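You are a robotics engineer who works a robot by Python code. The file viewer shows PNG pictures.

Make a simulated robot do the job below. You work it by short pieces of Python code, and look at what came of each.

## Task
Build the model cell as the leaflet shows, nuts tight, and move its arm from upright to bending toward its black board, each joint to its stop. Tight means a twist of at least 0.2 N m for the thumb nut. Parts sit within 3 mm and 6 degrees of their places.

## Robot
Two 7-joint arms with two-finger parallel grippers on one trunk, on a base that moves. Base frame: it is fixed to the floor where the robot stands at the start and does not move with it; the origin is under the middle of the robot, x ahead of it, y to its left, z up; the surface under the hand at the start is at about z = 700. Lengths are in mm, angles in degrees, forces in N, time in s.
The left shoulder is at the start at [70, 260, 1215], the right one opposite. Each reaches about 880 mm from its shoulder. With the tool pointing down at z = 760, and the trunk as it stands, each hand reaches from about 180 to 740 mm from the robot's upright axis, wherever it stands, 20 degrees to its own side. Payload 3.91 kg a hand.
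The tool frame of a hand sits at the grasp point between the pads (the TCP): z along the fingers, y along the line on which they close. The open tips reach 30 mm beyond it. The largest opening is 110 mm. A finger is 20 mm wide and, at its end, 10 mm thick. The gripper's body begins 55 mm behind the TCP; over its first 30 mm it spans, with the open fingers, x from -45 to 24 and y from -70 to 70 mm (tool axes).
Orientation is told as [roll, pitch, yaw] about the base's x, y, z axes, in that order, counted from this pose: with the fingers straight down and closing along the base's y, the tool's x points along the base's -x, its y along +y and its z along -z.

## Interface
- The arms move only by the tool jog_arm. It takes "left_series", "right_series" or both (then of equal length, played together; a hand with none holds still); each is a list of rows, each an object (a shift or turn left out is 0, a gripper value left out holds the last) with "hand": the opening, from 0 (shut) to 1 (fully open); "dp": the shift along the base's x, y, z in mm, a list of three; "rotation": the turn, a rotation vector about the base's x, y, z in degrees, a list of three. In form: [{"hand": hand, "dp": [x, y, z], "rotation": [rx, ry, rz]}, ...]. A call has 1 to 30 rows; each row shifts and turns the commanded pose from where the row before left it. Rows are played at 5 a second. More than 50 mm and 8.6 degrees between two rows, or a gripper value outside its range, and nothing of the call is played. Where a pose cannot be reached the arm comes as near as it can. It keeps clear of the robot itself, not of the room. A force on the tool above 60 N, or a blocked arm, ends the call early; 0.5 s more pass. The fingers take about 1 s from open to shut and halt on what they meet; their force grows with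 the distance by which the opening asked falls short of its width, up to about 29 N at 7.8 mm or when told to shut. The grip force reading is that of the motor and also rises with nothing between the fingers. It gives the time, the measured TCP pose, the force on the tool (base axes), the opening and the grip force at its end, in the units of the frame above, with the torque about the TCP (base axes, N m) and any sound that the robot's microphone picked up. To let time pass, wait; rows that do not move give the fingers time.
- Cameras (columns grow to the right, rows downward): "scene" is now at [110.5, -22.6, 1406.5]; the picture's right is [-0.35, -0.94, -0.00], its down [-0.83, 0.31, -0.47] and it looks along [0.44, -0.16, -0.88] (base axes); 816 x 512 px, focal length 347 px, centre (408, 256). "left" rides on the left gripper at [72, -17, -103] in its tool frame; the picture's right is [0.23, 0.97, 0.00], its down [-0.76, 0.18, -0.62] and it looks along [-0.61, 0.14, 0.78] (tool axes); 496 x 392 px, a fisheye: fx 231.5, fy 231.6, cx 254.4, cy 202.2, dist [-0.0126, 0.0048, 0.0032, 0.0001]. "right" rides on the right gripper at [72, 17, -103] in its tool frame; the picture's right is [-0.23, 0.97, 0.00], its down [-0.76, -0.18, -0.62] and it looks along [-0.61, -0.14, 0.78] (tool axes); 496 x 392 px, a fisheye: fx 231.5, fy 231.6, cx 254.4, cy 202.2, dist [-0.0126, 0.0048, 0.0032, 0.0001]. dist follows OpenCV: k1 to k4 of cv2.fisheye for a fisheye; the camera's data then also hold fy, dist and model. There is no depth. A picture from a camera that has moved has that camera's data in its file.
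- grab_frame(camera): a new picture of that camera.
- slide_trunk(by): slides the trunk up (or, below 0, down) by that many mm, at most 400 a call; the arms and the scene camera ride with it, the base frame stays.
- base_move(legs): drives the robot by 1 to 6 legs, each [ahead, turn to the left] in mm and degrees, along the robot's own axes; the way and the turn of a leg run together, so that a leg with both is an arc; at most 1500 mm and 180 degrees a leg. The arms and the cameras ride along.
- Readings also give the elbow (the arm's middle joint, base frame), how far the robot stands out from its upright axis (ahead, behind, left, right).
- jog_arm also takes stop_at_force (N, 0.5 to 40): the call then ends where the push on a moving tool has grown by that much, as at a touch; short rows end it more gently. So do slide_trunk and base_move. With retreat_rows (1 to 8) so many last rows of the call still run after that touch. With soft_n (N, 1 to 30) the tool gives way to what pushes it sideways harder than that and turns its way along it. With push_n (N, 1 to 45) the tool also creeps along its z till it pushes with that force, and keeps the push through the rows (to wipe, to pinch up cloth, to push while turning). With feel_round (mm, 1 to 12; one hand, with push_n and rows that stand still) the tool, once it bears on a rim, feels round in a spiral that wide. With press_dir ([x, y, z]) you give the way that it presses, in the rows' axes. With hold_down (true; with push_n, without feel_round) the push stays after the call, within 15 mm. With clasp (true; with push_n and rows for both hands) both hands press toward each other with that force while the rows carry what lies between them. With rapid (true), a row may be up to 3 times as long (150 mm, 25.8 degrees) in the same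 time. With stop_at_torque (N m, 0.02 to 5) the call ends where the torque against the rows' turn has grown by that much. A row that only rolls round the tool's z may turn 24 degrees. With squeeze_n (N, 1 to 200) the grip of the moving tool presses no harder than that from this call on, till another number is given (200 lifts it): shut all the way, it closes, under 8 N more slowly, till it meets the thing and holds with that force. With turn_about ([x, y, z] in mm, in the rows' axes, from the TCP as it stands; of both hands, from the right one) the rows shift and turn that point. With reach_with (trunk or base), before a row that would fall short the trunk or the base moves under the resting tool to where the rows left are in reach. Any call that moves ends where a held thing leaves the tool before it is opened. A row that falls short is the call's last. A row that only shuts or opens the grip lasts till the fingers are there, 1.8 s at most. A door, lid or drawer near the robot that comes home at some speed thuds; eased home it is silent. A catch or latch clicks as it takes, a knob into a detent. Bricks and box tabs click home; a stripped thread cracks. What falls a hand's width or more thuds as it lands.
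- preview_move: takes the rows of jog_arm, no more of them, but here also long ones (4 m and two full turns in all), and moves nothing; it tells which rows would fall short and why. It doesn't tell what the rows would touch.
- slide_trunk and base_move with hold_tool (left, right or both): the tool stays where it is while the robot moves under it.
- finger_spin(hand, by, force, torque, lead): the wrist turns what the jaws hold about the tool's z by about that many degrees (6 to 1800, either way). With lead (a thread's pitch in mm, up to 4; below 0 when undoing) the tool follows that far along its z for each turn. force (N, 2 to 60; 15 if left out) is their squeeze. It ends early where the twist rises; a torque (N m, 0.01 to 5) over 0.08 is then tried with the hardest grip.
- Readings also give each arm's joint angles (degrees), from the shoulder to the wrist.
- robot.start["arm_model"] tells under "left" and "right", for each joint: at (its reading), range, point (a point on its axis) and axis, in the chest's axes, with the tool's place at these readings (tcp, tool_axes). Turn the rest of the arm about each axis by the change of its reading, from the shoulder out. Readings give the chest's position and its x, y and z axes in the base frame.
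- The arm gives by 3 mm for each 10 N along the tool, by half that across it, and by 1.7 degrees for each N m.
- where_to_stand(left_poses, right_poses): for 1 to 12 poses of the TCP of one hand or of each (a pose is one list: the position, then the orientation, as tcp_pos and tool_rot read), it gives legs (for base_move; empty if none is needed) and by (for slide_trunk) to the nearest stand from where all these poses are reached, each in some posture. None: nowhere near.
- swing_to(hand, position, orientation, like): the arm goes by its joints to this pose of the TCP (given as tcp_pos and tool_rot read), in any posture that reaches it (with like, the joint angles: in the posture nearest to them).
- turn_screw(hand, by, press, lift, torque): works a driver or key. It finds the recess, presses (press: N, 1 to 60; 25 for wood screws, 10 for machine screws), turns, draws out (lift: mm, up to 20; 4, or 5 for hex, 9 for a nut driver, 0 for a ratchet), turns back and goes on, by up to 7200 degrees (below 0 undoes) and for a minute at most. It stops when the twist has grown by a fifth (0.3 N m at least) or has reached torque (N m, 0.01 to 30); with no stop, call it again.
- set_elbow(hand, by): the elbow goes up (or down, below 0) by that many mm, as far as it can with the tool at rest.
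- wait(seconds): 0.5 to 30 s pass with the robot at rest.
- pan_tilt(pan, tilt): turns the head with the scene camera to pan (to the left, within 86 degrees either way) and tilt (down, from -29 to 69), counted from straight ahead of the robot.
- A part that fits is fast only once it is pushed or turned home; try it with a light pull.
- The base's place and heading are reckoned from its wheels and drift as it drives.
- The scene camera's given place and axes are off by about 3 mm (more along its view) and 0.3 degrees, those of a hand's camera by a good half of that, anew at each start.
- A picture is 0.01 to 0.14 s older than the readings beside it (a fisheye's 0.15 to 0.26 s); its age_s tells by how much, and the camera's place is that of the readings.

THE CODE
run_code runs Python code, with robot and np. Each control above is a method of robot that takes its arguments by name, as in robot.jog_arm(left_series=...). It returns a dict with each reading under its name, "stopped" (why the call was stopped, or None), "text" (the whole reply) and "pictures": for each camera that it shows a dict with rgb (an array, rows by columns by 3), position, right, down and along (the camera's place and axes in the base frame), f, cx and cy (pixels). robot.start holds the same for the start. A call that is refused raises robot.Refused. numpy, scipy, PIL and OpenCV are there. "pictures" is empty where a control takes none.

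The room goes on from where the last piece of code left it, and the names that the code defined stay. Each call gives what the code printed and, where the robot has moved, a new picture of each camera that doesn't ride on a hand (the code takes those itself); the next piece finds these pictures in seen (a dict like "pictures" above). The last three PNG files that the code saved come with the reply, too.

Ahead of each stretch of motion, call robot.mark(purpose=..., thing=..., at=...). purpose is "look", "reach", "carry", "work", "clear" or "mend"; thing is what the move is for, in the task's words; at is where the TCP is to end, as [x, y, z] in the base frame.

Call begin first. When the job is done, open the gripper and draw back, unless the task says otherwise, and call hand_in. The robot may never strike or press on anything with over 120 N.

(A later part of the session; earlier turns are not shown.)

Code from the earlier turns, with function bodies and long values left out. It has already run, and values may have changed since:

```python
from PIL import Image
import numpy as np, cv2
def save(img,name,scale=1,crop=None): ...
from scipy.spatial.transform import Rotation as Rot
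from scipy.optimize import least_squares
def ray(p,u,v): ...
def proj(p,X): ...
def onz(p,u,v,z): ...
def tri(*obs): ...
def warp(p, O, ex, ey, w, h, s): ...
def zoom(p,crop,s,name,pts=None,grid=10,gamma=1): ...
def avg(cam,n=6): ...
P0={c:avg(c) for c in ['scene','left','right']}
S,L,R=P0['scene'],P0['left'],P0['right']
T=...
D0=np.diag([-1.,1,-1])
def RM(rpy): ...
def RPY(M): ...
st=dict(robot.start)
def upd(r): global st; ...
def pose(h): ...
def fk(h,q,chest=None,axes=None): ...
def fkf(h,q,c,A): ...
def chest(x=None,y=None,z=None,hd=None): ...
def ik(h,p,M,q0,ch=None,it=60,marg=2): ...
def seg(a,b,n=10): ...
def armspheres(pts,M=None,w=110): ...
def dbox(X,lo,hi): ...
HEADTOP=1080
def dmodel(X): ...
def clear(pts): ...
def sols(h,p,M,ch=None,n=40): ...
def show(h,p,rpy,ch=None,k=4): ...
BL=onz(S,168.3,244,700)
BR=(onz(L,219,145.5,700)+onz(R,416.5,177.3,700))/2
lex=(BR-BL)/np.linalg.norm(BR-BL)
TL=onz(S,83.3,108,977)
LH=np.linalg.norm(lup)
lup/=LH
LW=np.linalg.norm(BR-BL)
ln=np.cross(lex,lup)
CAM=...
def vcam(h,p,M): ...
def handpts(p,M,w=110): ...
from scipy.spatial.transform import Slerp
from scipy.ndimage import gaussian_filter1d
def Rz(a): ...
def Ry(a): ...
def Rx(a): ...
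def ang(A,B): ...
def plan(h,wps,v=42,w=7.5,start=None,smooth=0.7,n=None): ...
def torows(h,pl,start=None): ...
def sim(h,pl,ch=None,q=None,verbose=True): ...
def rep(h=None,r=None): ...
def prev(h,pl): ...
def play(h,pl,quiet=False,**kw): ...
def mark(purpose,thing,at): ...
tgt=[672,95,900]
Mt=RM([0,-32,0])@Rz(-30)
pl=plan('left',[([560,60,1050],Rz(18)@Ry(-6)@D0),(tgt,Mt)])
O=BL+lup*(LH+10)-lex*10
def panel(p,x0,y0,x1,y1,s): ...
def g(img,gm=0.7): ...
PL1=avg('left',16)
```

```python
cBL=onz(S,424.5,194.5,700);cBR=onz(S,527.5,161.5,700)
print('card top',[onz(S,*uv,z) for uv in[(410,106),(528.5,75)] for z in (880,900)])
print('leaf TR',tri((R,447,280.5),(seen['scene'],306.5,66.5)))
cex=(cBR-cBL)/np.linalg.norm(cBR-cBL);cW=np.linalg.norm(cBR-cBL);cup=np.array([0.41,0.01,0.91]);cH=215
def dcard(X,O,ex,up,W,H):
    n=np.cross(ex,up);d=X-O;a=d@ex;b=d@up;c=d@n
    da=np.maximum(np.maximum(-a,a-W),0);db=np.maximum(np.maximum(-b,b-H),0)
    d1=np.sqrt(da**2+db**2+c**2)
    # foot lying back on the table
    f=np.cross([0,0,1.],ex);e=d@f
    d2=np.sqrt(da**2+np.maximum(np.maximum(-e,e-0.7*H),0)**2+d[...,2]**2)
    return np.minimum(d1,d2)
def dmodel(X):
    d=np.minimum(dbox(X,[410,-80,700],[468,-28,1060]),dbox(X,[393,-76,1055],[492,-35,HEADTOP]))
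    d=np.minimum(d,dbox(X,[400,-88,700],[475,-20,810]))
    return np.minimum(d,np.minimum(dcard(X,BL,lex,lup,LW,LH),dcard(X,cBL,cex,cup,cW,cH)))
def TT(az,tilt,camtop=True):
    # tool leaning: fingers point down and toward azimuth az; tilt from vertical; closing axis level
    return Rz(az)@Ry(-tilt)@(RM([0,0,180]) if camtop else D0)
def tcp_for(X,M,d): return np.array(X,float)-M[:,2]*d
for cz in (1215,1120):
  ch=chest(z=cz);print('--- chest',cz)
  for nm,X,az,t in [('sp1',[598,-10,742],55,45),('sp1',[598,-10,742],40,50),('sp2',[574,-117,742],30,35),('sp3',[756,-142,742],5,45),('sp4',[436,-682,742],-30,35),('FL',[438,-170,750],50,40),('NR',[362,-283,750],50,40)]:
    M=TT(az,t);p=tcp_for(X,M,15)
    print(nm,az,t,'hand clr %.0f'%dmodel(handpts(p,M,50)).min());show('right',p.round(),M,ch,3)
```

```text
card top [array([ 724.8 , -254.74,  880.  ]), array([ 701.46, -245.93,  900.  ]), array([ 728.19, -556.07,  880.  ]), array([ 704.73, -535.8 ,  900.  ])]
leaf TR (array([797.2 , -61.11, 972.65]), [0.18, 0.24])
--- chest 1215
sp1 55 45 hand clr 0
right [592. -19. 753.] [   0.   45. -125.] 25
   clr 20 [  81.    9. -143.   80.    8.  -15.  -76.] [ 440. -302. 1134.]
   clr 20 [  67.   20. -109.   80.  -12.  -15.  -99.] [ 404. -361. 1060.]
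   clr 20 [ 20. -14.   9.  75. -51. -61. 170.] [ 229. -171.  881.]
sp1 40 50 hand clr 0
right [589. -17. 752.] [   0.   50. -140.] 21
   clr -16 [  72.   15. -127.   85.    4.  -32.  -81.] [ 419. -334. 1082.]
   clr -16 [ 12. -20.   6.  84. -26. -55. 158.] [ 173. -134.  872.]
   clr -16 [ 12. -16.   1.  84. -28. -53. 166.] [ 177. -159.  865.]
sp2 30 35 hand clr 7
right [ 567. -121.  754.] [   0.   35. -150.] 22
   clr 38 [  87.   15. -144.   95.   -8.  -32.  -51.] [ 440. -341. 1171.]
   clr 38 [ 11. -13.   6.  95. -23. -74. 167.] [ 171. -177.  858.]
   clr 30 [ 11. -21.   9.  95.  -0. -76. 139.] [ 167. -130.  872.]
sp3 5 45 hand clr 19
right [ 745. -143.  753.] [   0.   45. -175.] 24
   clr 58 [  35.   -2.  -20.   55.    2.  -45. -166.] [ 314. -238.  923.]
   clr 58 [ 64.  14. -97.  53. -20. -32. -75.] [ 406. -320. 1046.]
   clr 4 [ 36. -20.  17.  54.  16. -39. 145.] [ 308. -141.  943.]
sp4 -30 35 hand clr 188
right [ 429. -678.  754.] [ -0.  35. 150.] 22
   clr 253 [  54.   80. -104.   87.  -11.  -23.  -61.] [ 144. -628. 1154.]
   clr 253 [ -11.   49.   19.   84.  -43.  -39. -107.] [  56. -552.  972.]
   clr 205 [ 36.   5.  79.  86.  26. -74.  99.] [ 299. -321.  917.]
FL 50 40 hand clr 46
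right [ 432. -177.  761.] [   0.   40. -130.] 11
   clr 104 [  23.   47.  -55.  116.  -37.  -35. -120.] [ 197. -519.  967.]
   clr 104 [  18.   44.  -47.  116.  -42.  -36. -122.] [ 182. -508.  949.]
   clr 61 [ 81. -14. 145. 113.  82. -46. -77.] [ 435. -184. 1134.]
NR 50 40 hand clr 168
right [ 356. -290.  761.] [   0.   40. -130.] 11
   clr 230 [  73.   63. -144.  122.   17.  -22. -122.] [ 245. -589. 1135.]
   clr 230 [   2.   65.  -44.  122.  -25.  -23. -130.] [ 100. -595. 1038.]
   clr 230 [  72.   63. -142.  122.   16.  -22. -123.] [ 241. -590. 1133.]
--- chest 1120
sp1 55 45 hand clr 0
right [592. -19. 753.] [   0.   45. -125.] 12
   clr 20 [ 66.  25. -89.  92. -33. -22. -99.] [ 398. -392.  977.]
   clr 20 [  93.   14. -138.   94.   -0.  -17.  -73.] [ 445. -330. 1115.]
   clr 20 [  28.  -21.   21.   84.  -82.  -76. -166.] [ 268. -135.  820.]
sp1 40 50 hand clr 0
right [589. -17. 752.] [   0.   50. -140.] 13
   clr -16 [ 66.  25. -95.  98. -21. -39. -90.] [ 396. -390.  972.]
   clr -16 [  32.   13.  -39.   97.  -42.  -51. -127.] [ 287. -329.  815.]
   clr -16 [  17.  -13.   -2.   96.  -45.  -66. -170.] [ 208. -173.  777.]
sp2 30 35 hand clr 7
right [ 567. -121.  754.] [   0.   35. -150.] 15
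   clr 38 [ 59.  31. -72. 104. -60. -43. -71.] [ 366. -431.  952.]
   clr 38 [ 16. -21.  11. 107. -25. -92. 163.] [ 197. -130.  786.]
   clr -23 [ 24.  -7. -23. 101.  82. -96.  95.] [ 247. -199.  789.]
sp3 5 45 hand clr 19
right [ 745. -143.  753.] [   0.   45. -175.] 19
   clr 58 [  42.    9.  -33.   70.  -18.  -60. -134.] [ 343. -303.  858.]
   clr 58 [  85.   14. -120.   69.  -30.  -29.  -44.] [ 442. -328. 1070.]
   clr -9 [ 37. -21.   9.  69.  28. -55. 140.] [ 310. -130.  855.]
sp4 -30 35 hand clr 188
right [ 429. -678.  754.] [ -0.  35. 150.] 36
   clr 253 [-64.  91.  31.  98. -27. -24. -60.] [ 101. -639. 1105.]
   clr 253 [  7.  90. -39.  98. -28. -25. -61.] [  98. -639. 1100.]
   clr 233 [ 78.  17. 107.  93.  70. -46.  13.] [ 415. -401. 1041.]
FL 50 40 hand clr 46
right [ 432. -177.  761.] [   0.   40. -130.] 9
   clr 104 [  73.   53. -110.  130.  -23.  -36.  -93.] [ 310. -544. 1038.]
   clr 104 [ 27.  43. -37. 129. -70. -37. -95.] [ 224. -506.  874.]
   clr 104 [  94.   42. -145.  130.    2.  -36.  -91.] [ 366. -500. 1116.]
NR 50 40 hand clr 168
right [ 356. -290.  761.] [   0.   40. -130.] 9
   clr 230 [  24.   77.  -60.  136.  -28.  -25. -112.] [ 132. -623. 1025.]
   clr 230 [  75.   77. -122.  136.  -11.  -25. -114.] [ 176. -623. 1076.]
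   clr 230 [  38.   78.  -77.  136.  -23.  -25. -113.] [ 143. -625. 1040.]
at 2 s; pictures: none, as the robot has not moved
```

```python
def show2(h,nm,p,M,ch):
    o=sols(h,p,M,ch,30)
    hi=[s for s in o if s[1][2]<-100];mid=[s for s in o if -100<=s[1][2]<-45];lo=[s for s in o if abs(s[1][2])<=45]
    print(' ',nm,' | '.join('%s %s'%(k,('%.0f %s'%(s[0][0],s[0][1].round().astype(int))) if s else '-') for k,s in(('hi',hi),('mid',mid),('lo',lo))))
for bx,by,cz in [(0,-300,1215),(0,-380,1215),(50,-330,1280)]:
    ch=chest(bx,by,cz);print('base',bx,by,cz)
    show2('left','board',[568,206,730],RM([0,0,-90]),ch)
    show2('left','chip',[508,372,735],RM([0,0,-150]),ch)
    show2('left','nut1',[320,163,732],RM([0,0,180]),ch)
    show2('left','place',[400,-227,790],RM([0,0,-90]),ch)
    show2('left','NR',[362,-283,810],RM([0,0,180]),ch)
    show2('left','handle1',[470,-450,760],RM([0,0,150]),ch)
    show2('left','hL',[416,43,760],RM([0,0,180]),ch)
    show2('right','FL',[438,-170,810],RM([0,0,90]),ch)
    show2('right','nut2',[649,-173,735],RM([0,0,180]),ch)
    show2('right','nut4',[278,-662,735],RM([0,0,180]),ch)
```

```text
base 0 -300 1215
  board hi 116 [  83   36 -145   55  -34   24   35] | mid 116 [ 64  39 -81  38 -69  -6  -4] | lo 116 [ 55  37 -45  31 -75 -32 -21]
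  chip hi 173 [  74   45 -145   34  -31   40  -42] | mid - | lo 177 [  54   43    0    4  -47  -57 -145]
  nut1 hi 158 [  68   71 -114  111  -49  -22  -56] | mid - | lo 158 [ 13  65 -36 109 -77 -30 -64]
  place hi 66 [ 100   -7 -145  110  -33   -7  108] | mid -52 [  72   11 -100  105  -82  -20   95] | lo -
  NR hi 135 [ 105  -20 -145  112  -29   -5   31] | mid - | lo -
  handle1 hi - | mid - | lo -
  hL hi 23 [  70   51 -103  108  -67  -20  -36] | mid 23 [ 66  51 -95 107 -71 -21 -37] | lo -
  FL hi - | mid 42 [ 74 -21 -97  60 -82 -13  81] | lo -
  nut2 hi - | mid - | lo -
  nut4 hi 342 [  83   52 -145  126  -37  -35  -31] | mid 342 [ 26  60 -60 125 -82 -39 -36] | lo 342 [ -16   24  -13  126   56 -113  146]
base 0 -380 1215
  board hi 65 [  76   36 -145   35  -34   38   25] | mid - | lo 84 [ 47  33  10  23 -48 -71 -75]
  chip hi - | mid - | lo -
  nut1 hi 158 [  66   77 -111  101  -47  -13  -70] | mid 158 [ 31  77 -66 100 -57 -17 -75] | lo 158 [  1  66 -18  97 -76 -25 -82]
  place hi 58 [  98    7 -145  116  -37  -13   98] | mid - | lo -
  NR hi 130 [ 102   -6 -145  120  -34  -13   23] | mid - | lo -
  handle1 hi 144 [  88  -21 -136   71  -46   11  -23] | mid 160 [  26  -17  -46   74   29 -106  170] | lo 160 [  23  -21  -25   74  -30 -106 -149]
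  hL hi 23 [  88   55 -132  104  -48  -11  -44] | mid 23 [ 44  58 -61 100 -82 -24 -56] | lo -
  FL hi - | mid - | lo -
  nut2 hi - | mid - | lo -
  nut4 hi 342 [  75   39 -133  129  -51  -40  -10] | mid 342 [  -2   36  -51  128   70 -112  168] | lo 342 [ -12   26  -30  129   49 -111  170]
base 50 -330 1280
  board hi 116 [  68   42 -124   49  -42   15   19] | mid 116 [ 54  42 -76  37 -62  -6 -10] | lo 113 [ 45  39 -39  32 -67 -31 -29]
  chip hi 136 [  58   44 -145   18  -16   48  -35] | mid - | lo 132 [ 36  35  35  22  -7 -71 169]
  nut1 hi 158 [  48   72 -105  104  -36  -23  -69] | mid 158 [ 19  72 -66 103 -47 -26 -74] | lo -
  place hi -38 [  66   14 -108  108  -74  -30   94] | mid 87 [   9   11  -53  111   40 -112  -75] | lo 87 [   1    5  -36  112   12 -111  -65]
  NR hi 86 [  83   -7 -132  113  -53  -22   25] | mid - | lo -
  handle1 hi - | mid 82 [ 58 -21 -95  46 -73 -26 -56] | lo 114 [  27  -21  -36   56  -54  -90 -116]
  hL hi 23 [  77   49 -134  107  -39  -22  -39] | mid 23 [ 34  54 -64 103 -74 -34 -53] | lo 14 [  -4    3   14  108   13 -105  153]
  FL hi - | mid - | lo -
  nut2 hi - | mid - | lo -
  nut4 hi 342 [  68   45 -145  121  -26  -44  -34] | mid 342 [  5  52 -46 119 -77 -52 -49] | lo 342 [-24  -9  20 121   5 -96 154]
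at 2 s; pictures: none, as the robot has not moved
```

```python
LOG=[]
CMD={}
CAMN={}
for h,s in (('left',-1),('right',1)):
    CAMN[h]=dict(pos=np.array([72,17*s,-103.]),R=np.stack([CAM[h]['right'],CAM[h]['down'],CAM[h]['along']],1))
    print(h,CAMN[h]['R'].round(4).tolist())
def campose(h,c):
    Rc=np.stack([c['right'],c['down'],c['along']],1);M=Rot.from_matrix(Rc@CAMN[h]['R'].T).as_matrix()
    return c['position']-M@CAMN[h]['pos'],M
def play2(pls,quiet=False,**kw):
    n=max(len(v) for v in pls.values());ser={}
    for h,pl in pls.items():
        ser[h+'_series']=torows(h,pl)+[{}]*(n-len(pl))
    for part in np.array_split(np.arange(n),int(np.ceil(n/30))):
        r=upd(robot.jog_arm(**{k:[v[i] for i in part] for k,v in ser.items()},**kw))
        if r['stopped']:break
    if not quiet:rep(None,r)
    return r
MR=TT(-10,25);tR=[415,-678,850]
plR=plan('right',[([400,-600,990],Rz(85)@Ry(10)@D0,80),(tR,MR,38)])
ML=RM([0,0,87]);tL=[545,215,880]
plL=plan('left',[([610,150,925],Rz(55)@Rx(-5)@Ry(-12)@D0),(tL,ML)])
sim('right',plR);sim('left',plL)
ok=prev('right',plR)&prev('left',plL)
if ok:
    mark('reach','spacer',tR)
    play2({'left':plL,'right':plR})
    PR1=avg('right');PL2=avg('left');PS1=avg('scene')
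    print(campose('right',PR1)[0],campose('left',PL2)[0],fk('right',st['right_joint angles'])[0][-1],fk('left',st['left_joint angles'])[0][-1])
    save(PR1['rgb'],'a.png',2.5);save(PL2['rgb'],'b.png',2.5)
```

```text
left [[0.226, -0.7633, -0.6053], [0.9741, 0.1759, 0.1418], [-0.0018, -0.6218, 0.7833]]
right [[-0.2269, -0.7624, -0.606], [0.9739, -0.1781, -0.1408], [-0.0006, -0.6222, 0.7829]]
sim 25 rows; arm clr 306 hand clr 236 err 0.0 [-37. 103. -11.  93. -18.  -1. -69.] [ 142. -631. 1259.]
sim 11 rows; arm clr 104 hand clr 37 err 0.0 [ 101.   23. -126.   95.  -57.    8. -112.] [ 428.  382. 1266.]
preview: every row is in reach
preview: every row is in reach
left t 7.7 tcp [543.7, 213.2, 880.2] rot [-0.3, -0.1, 86.8] F [1.1, 0.0, 0.5] T [-0.02, 0.01, 0.0] w 109.8 0.2 
   q [98.7, 23.7, -121.8, 94.7, -61.3, 5.4, -113.0] elb [425.1, 390.2, 1255.8] clr 201 chest [1.0, -0.1, 1216.8]
right t 7.7 tcp [415.1, -676.9, 849.5] rot [-0.2, 25.3, 170.0] F [-0.1, 0.0, -0.3] T [0.0, 0.02, 0.01] w 37.8 0.1 
   q [-38.3, 103.3, -10.1, 92.8, -16.9, -0.7, -68.3] elb [141.5, -629.3, 1261.7] clr 305 chest [1.0, -0.1, 1216.8]
   left joints allow a turn about the tool's z of : [70.0, -290.0]
   right joints allow a turn about the tool's z of : [270.0, -130.0]
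[ 416.72 -677.01  850.  ] [542.73 213.68 880.93] [ 415.92 -675.96  849.74] [542.65 214.45 879.34]
at 8 s; pictures: scene, a.png, b.png
```

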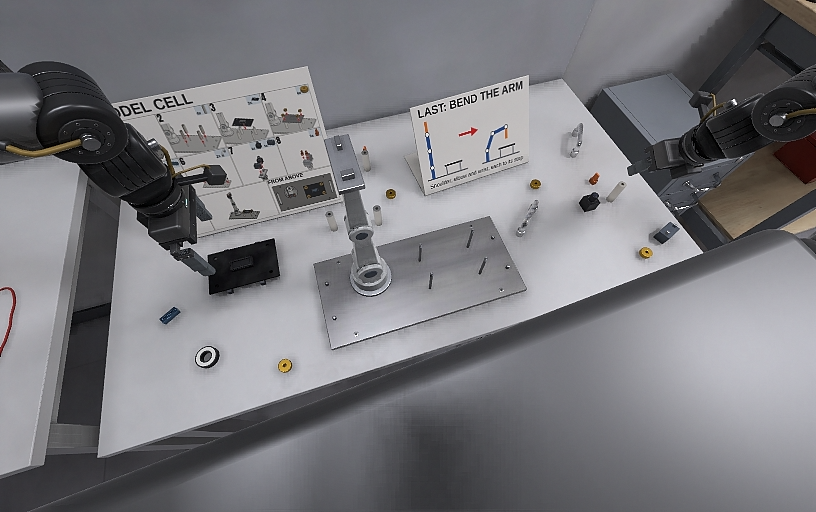

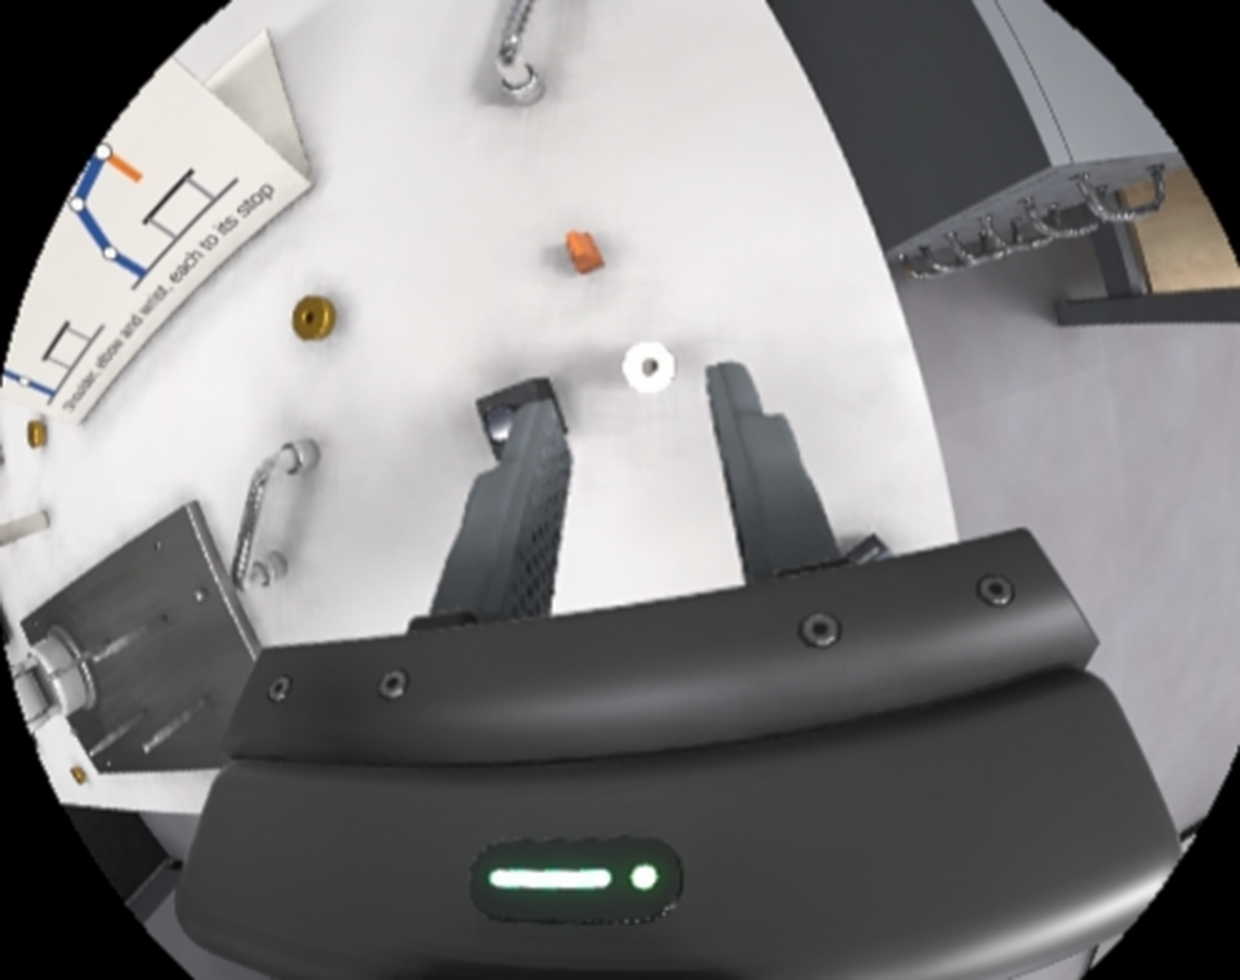

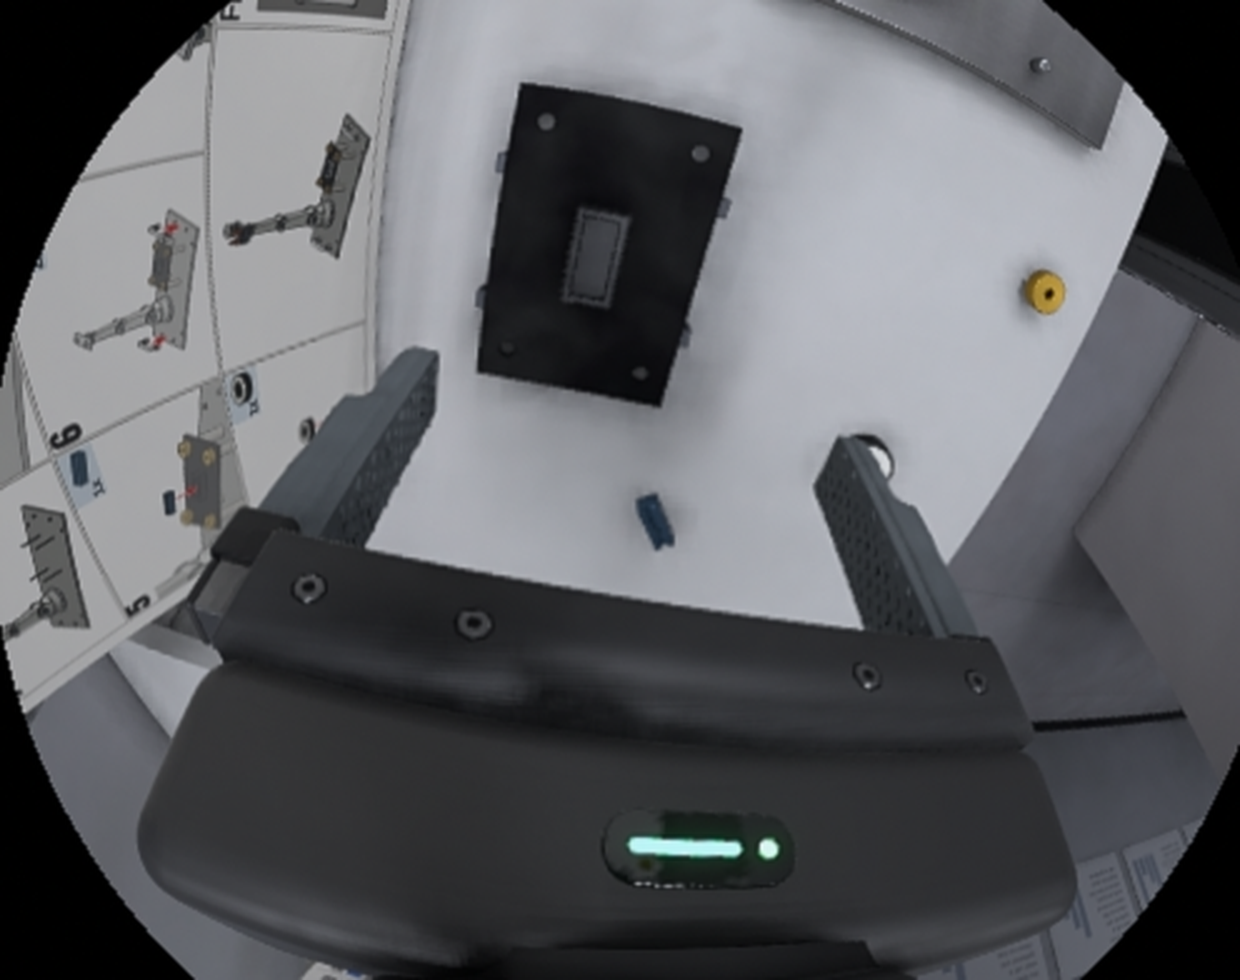

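```python
zoom(PR1,(180,80,310,200),9,'a.png')
zoom(PR1,(0,100,160,330),5,'b.png')
zoom(PL2,(180,20,320,230),6,'c.png',gamma=0.6)
```

```text
at 8 s; pictures: a.png, b.png, c.png
```

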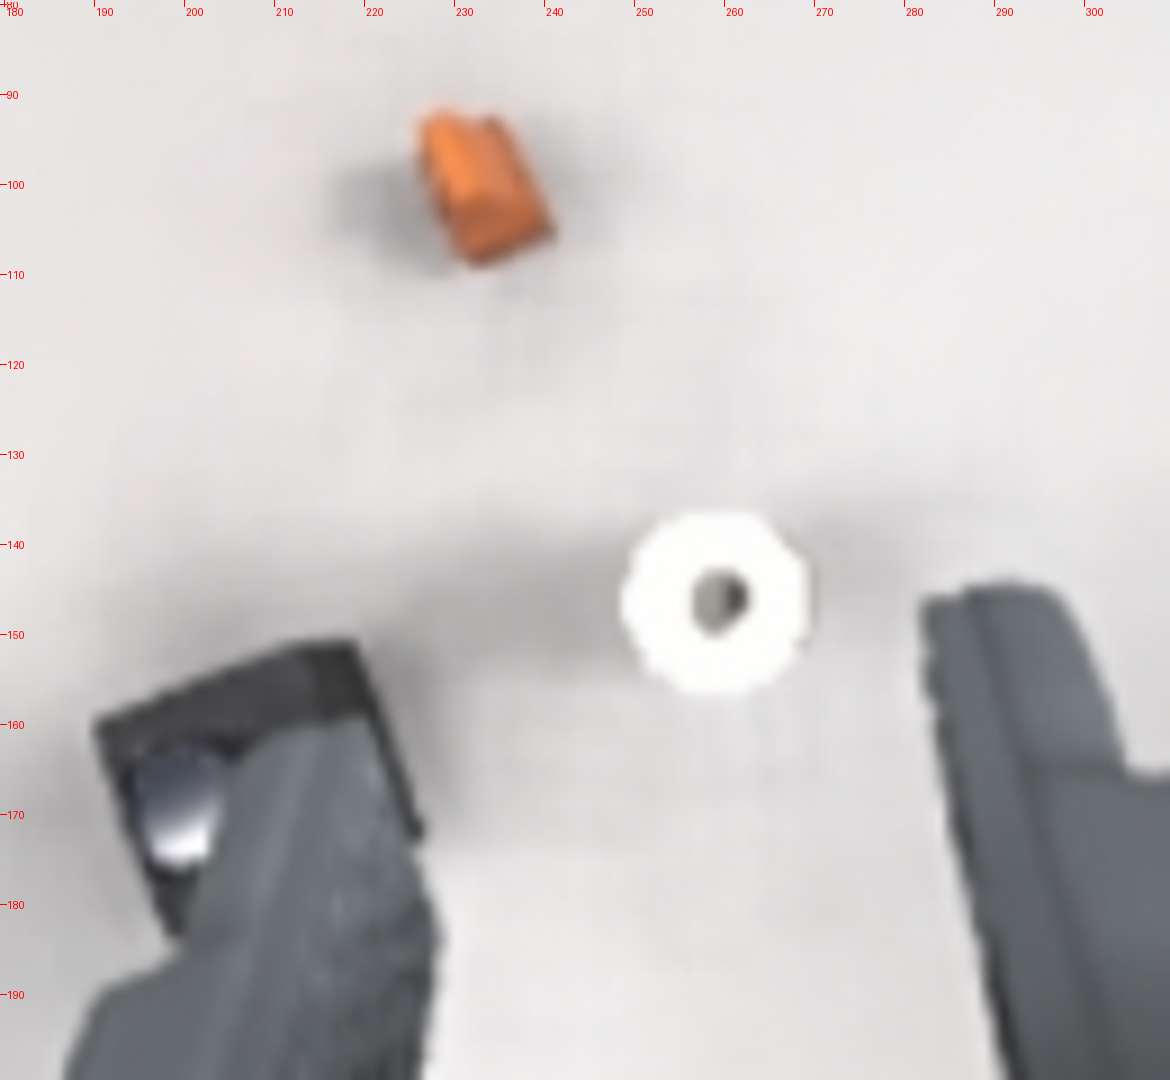

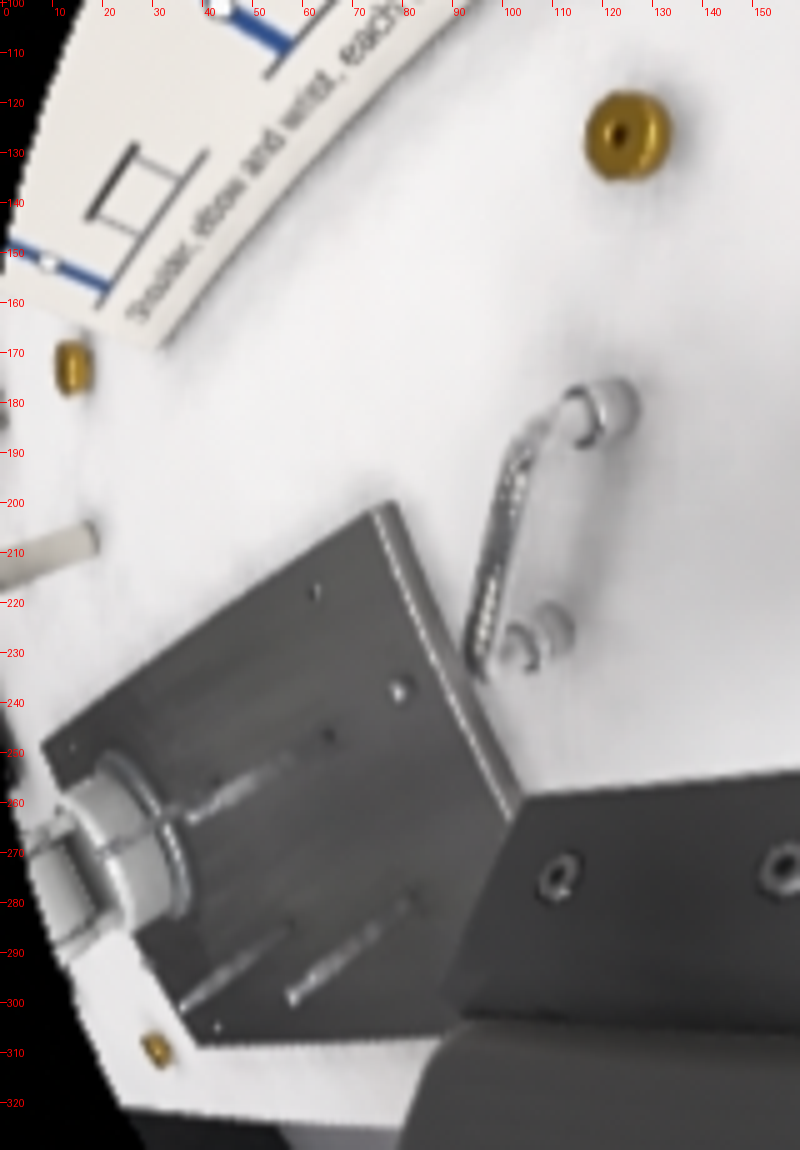

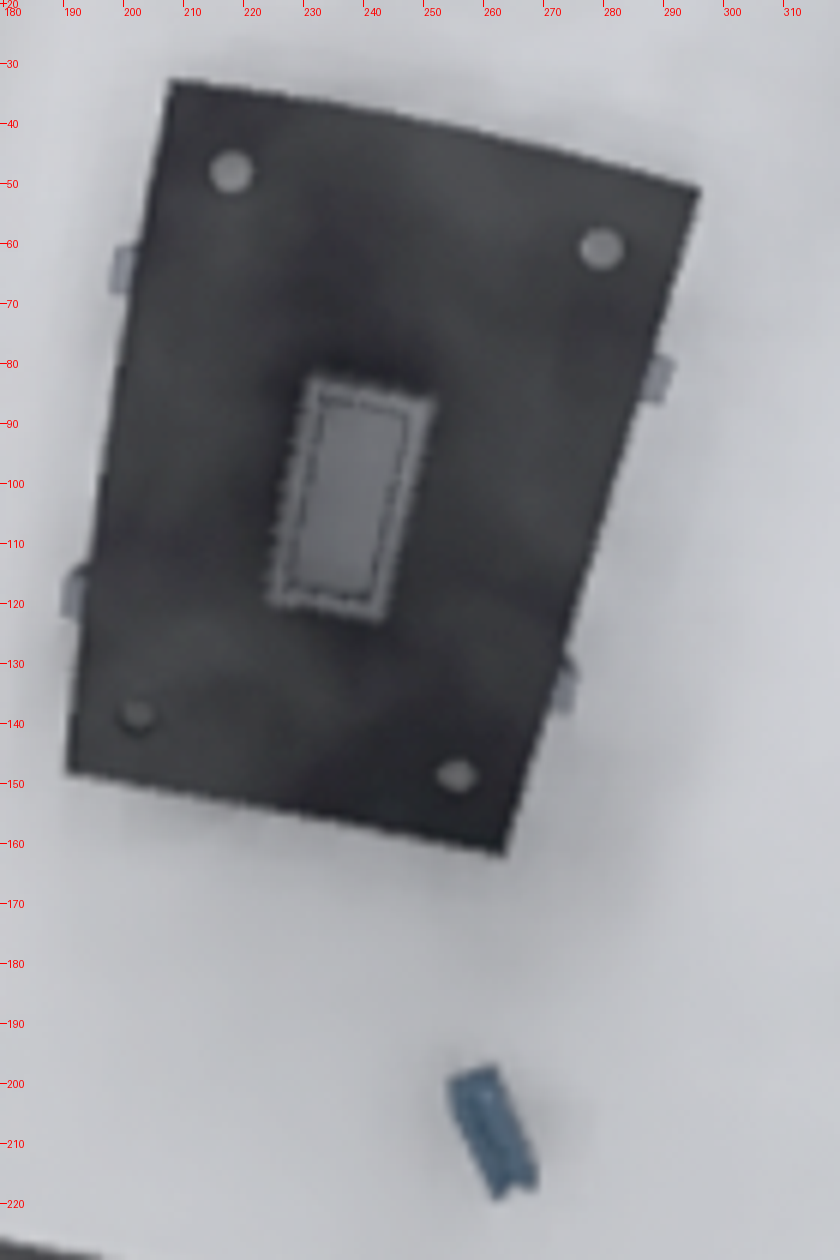

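```python
VIEWS={};OBS={}
def addview(name,cam,pic,extra=None):
    """extra: other estimates of the tcp position, averaged with the camera's own"""
    v=dict(cam=cam,pic=pic)
    if cam!='scene':
        p,M=campose(cam,pic)
        if extra is not None: p=np.mean([p]+[np.array(e,float) for e in extra],0)
        v['p']=p;v['M']=M
    VIEWS[name]=v
def ob(view,**kw):
    for k,uv in kw.items(): OBS[(view,k)]=np.array(uv,float)
addview('S','scene',S);addview('L','left',L,[robot.start['left_tcp_pos']]);addview('R','right',R,[robot.start['right_tcp_pos']])
addview('L1','left',PL1,[[674.5,95.7,900.1]]);addview('L2','left',PL2,[st['left_tcp_pos']]);addview('R1','right',PR1,[st['right_tcp_pos']])
for k,o in T.items():
    if k in('topFL','topFR','leafTR','leafBR','chip','fing2tip','fing1tip') or k.endswith('_t'):continue
    for p,u,v in o: OBS[({id(S):'S',id(L):'L',id(R):'R'}[id(p)],k)]=np.array([u,v],float)
ob('R1',sp4=(259.1,146.5),nut3=(123.3,126.5),plateFR=(74.5,200.9),plateFL=(7.7,248.5),plateNL=(38.7,309.1),pinRF=(79.5,237.9),stud_FR_b=(65.3,246.5))
ob('L2',bFR=(207.8,32.7),bNR=(296.3,50.8),bFL=(190.3,148.2),bNL=(263.7,162.3),hFR=(218,48.2),hNR=(279.8,60.8),hFL=(202.3,138.8),hNL=(255.7,149),nut1=(419.1,117.1),pinLN=(416.7,25.9),plateNL=(440.7,58.3))
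ob('L1',bFR=(379.4,50.1),bFL=(426.5,148.3),bNL=(491.5,133.1),hFR=(398.9,58.8),hFL=(432.9,137),hNL=(480.6,125.1))
ob('S',hFR=(266.5,244),hNR=(270.2,270.8),hFL=(214.3,257.9),hNL=(215.8,285))
MOUNT={'left':np.zeros(6),'right':np.zeros(6),'scene':np.zeros(6)}
DV={};PT={}
def camof(v,mount=None,dv=None):
    c=dict(v['pic']);m=MOUNT[v['cam']] if mount is None else mount;dv=np.zeros(6) if dv is None else dv
    if v['cam']=='scene':
        Rc=np.stack([c['right'],c['down'],c['along']],1);pos=c['position']+Rc@m[:3]+dv[:3]
        Rc=Rot.from_rotvec(np.radians(dv[3:])).as_matrix()@Rc@Rot.from_rotvec(np.radians(m[3:])).as_matrix()
    else:
        k=CAMN[v['cam']];M=Rot.from_rotvec(np.radians(dv[3:])).as_matrix()@v['M']
        pos=v['p']+dv[:3]+M@(k['pos']+m[:3]);Rc=M@Rot.from_matrix(k['R']).as_matrix()@Rot.from_rotvec(np.radians(m[3:])).as_matrix()
    c['position']=pos;c['right'],c['down'],c['along']=Rc.T
    return c
def CV(name): return camof(VIEWS[name],None,DV.get(name))
CONS=[]
def BA(verbose=True,sig=0.5):
    from scipy.sparse import lil_matrix
    cnt={}
    for (v,k) in OBS: cnt.setdefault(k,[]).append(v)
    pts=[k for k in cnt if len(cnt[k])>1];vs=[v for v in VIEWS if any(v in cnt[k] for k in pts)];cs=list(MOUNT)
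    x0=np.r_[np.concatenate([MOUNT[c] for c in cs]),np.concatenate([DV.get(v,np.zeros(6)) for v in vs]),np.concatenate([tri(*[(CV(v),*OBS[(v,k)]) for v in cnt[k]])[0] for k in pts])]
    byv={v:([i for i,k in enumerate(pts) if (v,k) in OBS]) for v in vs}
    uv={v:np.array([OBS[(v,pts[i])] for i in byv[v]]) for v in vs}
    def f(x,full=False):
        m=x[:18].reshape(3,6);d=x[18:18+6*len(vs)].reshape(-1,6);X=x[18+6*len(vs):].reshape(-1,3);r=[];res={}
        for i,v in enumerate(vs):
            e=proj(camof(VIEWS[v],m[cs.index(VIEWS[v]['cam'])],d[i]),X[byv[v]])-uv[v];res[v]=e
            e=e/sig;r.append((e/np.sqrt(np.sqrt(1+(e/2)**2))).ravel())
        r.append((m/np.array([[1.5]*3+[.25]*3]*2+[[3]*3+[.3]*3])).ravel())
        r.append((d/np.array([VIEWS[v].get('sig',[.8]*3+[.12]*3) for v in vs])).ravel())
        D=dict(zip(pts,X))
        for c in CONS:r.append(np.atleast_1d(c(D)))
        if full:return m,d,X,res
        return np.concatenate(r)
    s=least_squares(f,x0,method='lm' if len(f(x0))>=len(x0) else 'trf',max_nfev=20000)
    m,d,X,res=f(s.x,True)
    for c,a in zip(cs,m):MOUNT[c]=a
    for v,a in zip(vs,d):DV[v]=a
    for k,a in zip(pts,X):PT[k]=a
    if verbose:
        print('mount',MOUNT)
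        for v in vs:print(v,DV[v],'rms %.2f'%np.sqrt((res[v]**2).mean()),[(pts[i],e.round(1).tolist()) for i,e in zip(byv[v],res[v]) if np.abs(e).max()>1])
def level(keys,s=0.3): return lambda D:(lambda z:(z-z.mean())/s)(np.array([D[k][2] for k in keys if k in D]))
CONS[:]=[level(['plateFL','plateFR','plateNR','plateNL','stud_NR_b','stud_NL_b','stud_FR_b','stud_FL_b']),level(['bFR','bNR','bFL','bNL']),level(['hFR','hNR','hFL','hNL']),level(['nut1','nut2','nut3','nut4']),level(['sp1','sp2','sp3','sp4']),level(['pinRN','pinRF','pinLN','pinLF'],1)]
BA()
for k in PT:print(k,PT[k].round(1))
```

```text
mount {'left': array([ 2.41, -0.06, -1.94,  0.14,  0.03, -0.03]), 'right': array([-0.48,  0.72,  0.91, -0.01, -0.01,  0.31]), 'scene': array([-0.42, -2.53,  1.92, -0.12, -0.02, -0.  ])}
S [ 0.22 -0.05 -0.04  0.01  0.02  0.  ] rms 0.22 []
L [-0.3  -0.15  0.67 -0.01  0.01 -0.  ] rms 0.22 []
R [ 0.18  0.15  0.18 -0.13 -0.04  0.18] rms 0.24 []
L1 [-0.56  0.12 -0.15 -0.01  0.03  0.03] rms 0.12 []
L2 [ 0.25  0.02 -0.29  0.01 -0.03 -0.02] rms 0.16 []
R1 [ 0.21 -0.09 -0.38 -0.05 -0.02 -0.28] rms 0.36 []
plateFL [513.7  55.2 711.7]
plateFR [ 492.8 -372.5  711.6]
plateNR [ 295.7 -362.4  711.6]
plateNL [316.3  65.4 711.7]
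stud_NR_b [ 363.  -282.2  711.7]
stud_FR_b [ 432.9 -285.1  711.7]
stud_NL_b [ 369.1 -166.1  711.7]
stud_FL_b [ 439.4 -169.1  711.7]
pinRN [ 355.1 -345.2  717. ]
pinRF [ 434.4 -349.3  716.9]
pinLN [374.7  44.2 717.6]
pinLF [454.5  39.8 716.8]
sp1 [597.1 -11.  760.2]
sp2 [ 575.4 -116.7  760.2]
sp3 [ 747.  -140.2  760.2]
sp4 [ 439.5 -683.2  760.1]
nut1 [317.9 159.4 712.5]
nut2 [ 640.8 -170.3  712.6]
nut3 [ 542.5 -526.6  712.6]
nut4 [ 279.3 -662.3  712.6]
ring [388.4 303.8 707.5]
lens [ 440.  -616.9  745.1]
gb_pin1 [ 301.2 -723.   732.3]
gb_pin2 [ 310.  -748.6  736.1]
bFL [618.5 276.7 713.2]
bFR [610.5 127.2 713.1]
bNL [519.7 281.9 713.2]
bNR [511.2 132.4 713.2]
leafBL [685.  362.4 702.6]
hFR [597.  144.9 713.3]
hNR [526.8 148.5 713.3]
hFL [603.3 260.9 713.3]
hNL [533.3 264.6 713.3]
at 8 s; pictures: none, as the robot has not moved
```

```python
def shot(h,name=None,n=5):
    pic=avg(h,n)
    if name: addview(name,h,pic,[st[h+'_tcp_pos']]);return CV(name)
    return pic
def vpose(name):
    v=VIEWS[name];dv=DV.get(name,np.zeros(6));return v['p']+dv[:3],Rot.from_rotvec(np.radians(dv[3:])).as_matrix()@v['M']
def grip(h,w,**kw):
    r=upd(robot.jog_arm(**{h+'_series':[{'hand':w/110.}]},**kw));rep(h,r);return r
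p0,M0=vpose('R1')
G=np.r_[PT['sp4'][:2],748];tg=tcp_for(G,MR,18)
pl=plan('right',[(tg-MR[:,2]*35,MR),(tg,MR,None,18)],start=(p0,M0))
mark('reach','spacer',tg)
r=upd(robot.jog_arm(right_series=torows('right',pl,(p0,M0))));rep('right',r)
c=shot('right','R2');print(tg,vpose('R2')[0])
zoom(c,(170,70,340,240),6,'a.png',pts=[PT['sp4'],np.r_[PT['sp4'][:2],702]])
```

```text
right t 10.0 tcp [431.6, -681.6, 764.1] rot [0.2, 24.7, 170.1] F [-0.5, -0.2, 0.4] T [0.03, 0.03, 0.01] w 37.8 0.0 
   q [1.4, 69.9, -14.1, 75.5, -47.5, -13.1, -100.9] elb [104.6, -611.7, 1077.3] clr 260 chest [-0.4, -0.1, 1214.3]
   right joints allow a turn about the tool's z of : [360.0, -80.0]
[ 432.01 -681.85  764.31] [ 431.21 -681.19  764.61]
at 10 s; pictures: scene, a.png
```

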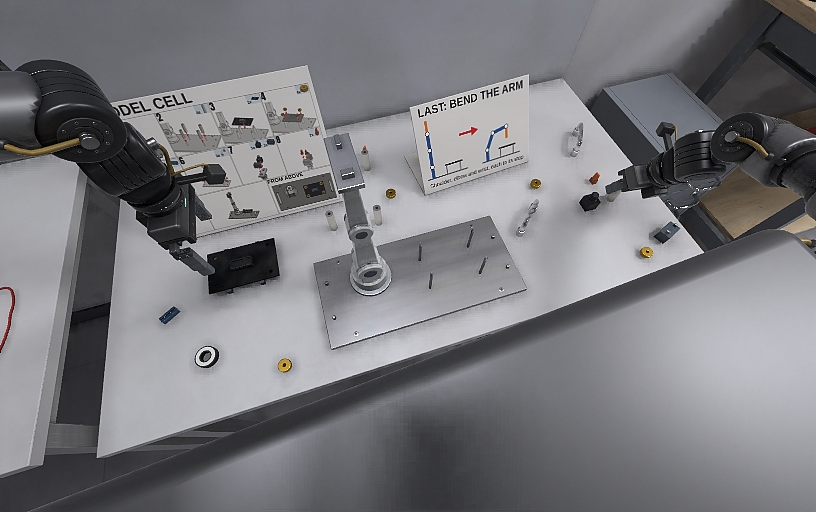

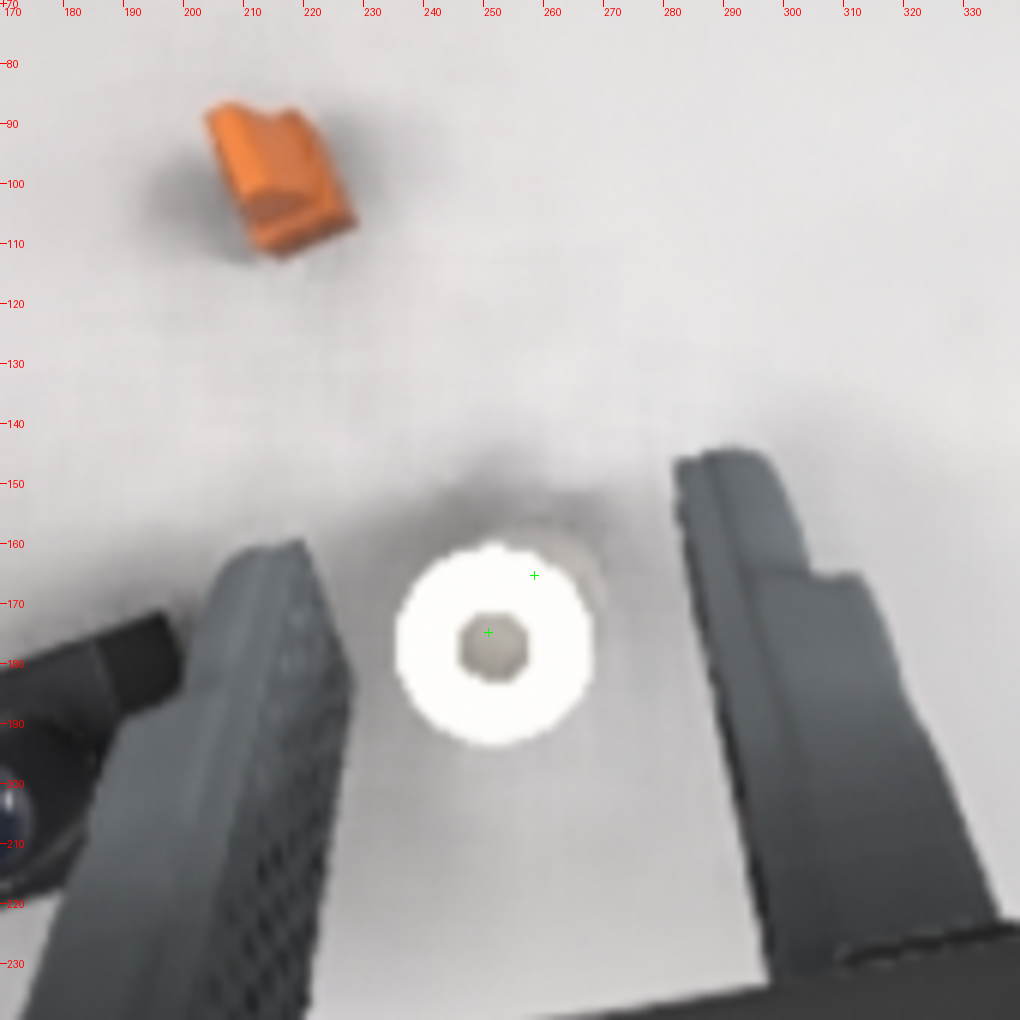

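```python
ob('R2',sp4=(251.8,177.2))
r=grip('right',0)
c=shot('right','R3')
zoom(c,(210,130,300,220),11,'a.png',pts=[PT['sp4'],np.r_[PT['sp4'][:2],702]],gamma=2)
print(vpose('R3')[0])
```

```text
right t 10.7 tcp [431.7, -681.9, 763.7] rot [0.2, 24.7, 170.1] F [-0.3, -1.1, 0.0] T [0.02, 0.03, 0.0] w 16.0 28.5 
   q [1.5, 69.9, -14.2, 75.3, -47.5, -13.1, -101.0] elb [104.3, -615.5, 1075.6] clr 261 chest [-0.4, -0.1, 1214.3]
   left_mean force : [-0.04, -0.18, 0.09]
   right_mean force : [-0.02, 0.01, -0.11]
   right joints allow a turn about the tool's z of : [360.0, -80.0]
[ 431.3  -681.49  764.21]
at 11 s; pictures: scene, a.png
```

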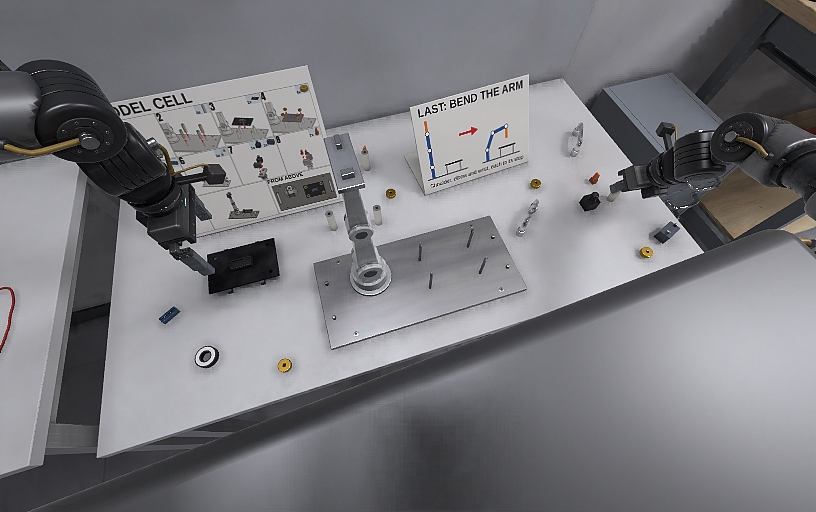

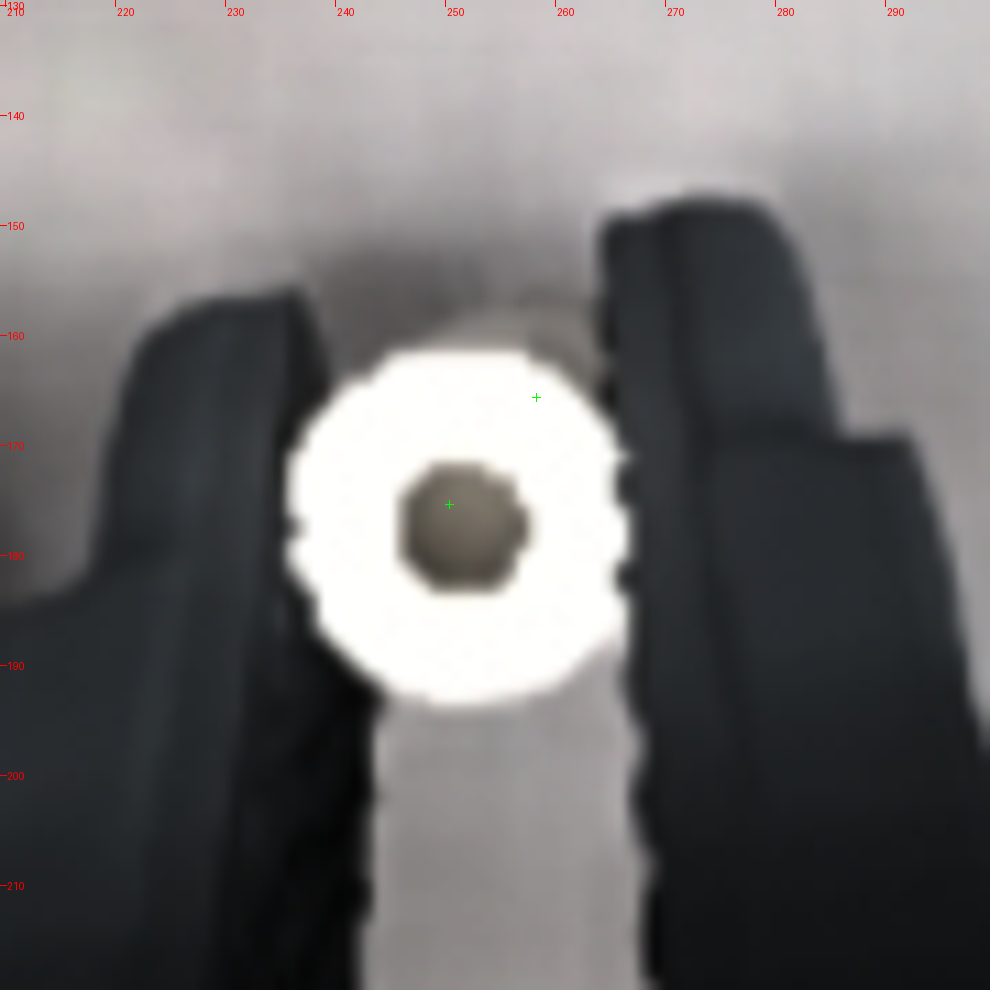

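```python
pg,Mg=vpose('R3')
top=onz(CV('R3'),251.6,177.5,760.1)
held=Mg.T@(top-[0,0,58.3]-pg)     # spacer's foot in tool axes
print('held',held,Mg.T@(top-pg))
def dirv(az): return np.array([np.cos(np.radians(az)),np.sin(np.radians(az)),0])
M1=Rz(50)@Mg
foot=np.r_[PT['stud_FL_b'][:2],803]-dirv(40)*22
t1=foot-M1@held
pl=plan('right',[(pg+[0,5,85],Mg,None,30),(pg+[-15,110,122],Rz(12)@Mg),(t1+[-10,-60,14],Rz(45)@Mg),(t1,M1,None,30)],start=(pg,Mg))
sim('right',pl)
if prev('right',pl):
    mark('carry','spacer',t1)
    r=upd(robot.jog_arm(right_series=torows('right',pl,(pg,Mg))));rep('right',r)
    c=shot('right','R4');print(t1,vpose('R4')[0])
    zoom(c,(0,0,496,392),2.6,'a.png',pts=[PT[k] for k in PT],grid=20)
    zoom(c,(200,100,310,210),10,'b.png',pts=[PT['stud_FL_b'],PT['stud_FL_b']+[0,0,75]])
```

```text
held [-19.65   0.6   59.65] [4.7  0.67 6.68]
sim 18 rows; arm clr 137 hand clr 48 err 58.1 [-64. 145.  25. 136. -14. -28. -59.] [ 367. -466. 1328.]
preview: every row is in reach
right t 14.8 tcp [415.7, -187.3, 863.5] rot [0.3, 24.8, -139.9] F [-0.1, 0.1, 0.0] T [0.01, 0.01, 0.01] w 16.0 29.1 
   q [66.7, 43.1, -84.9, 133.1, -73.9, -37.8, -49.9] elb [344.2, -496.0, 1101.3] clr 96 chest [1.2, 0.1, 1217.4]
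   right joints allow a turn about the tool's z of : [220.0, -120.0]
[ 416.67 -187.28  865.41] [ 415.68 -187.88  864.48]
at 15 s; pictures: scene, a.png, b.png
```

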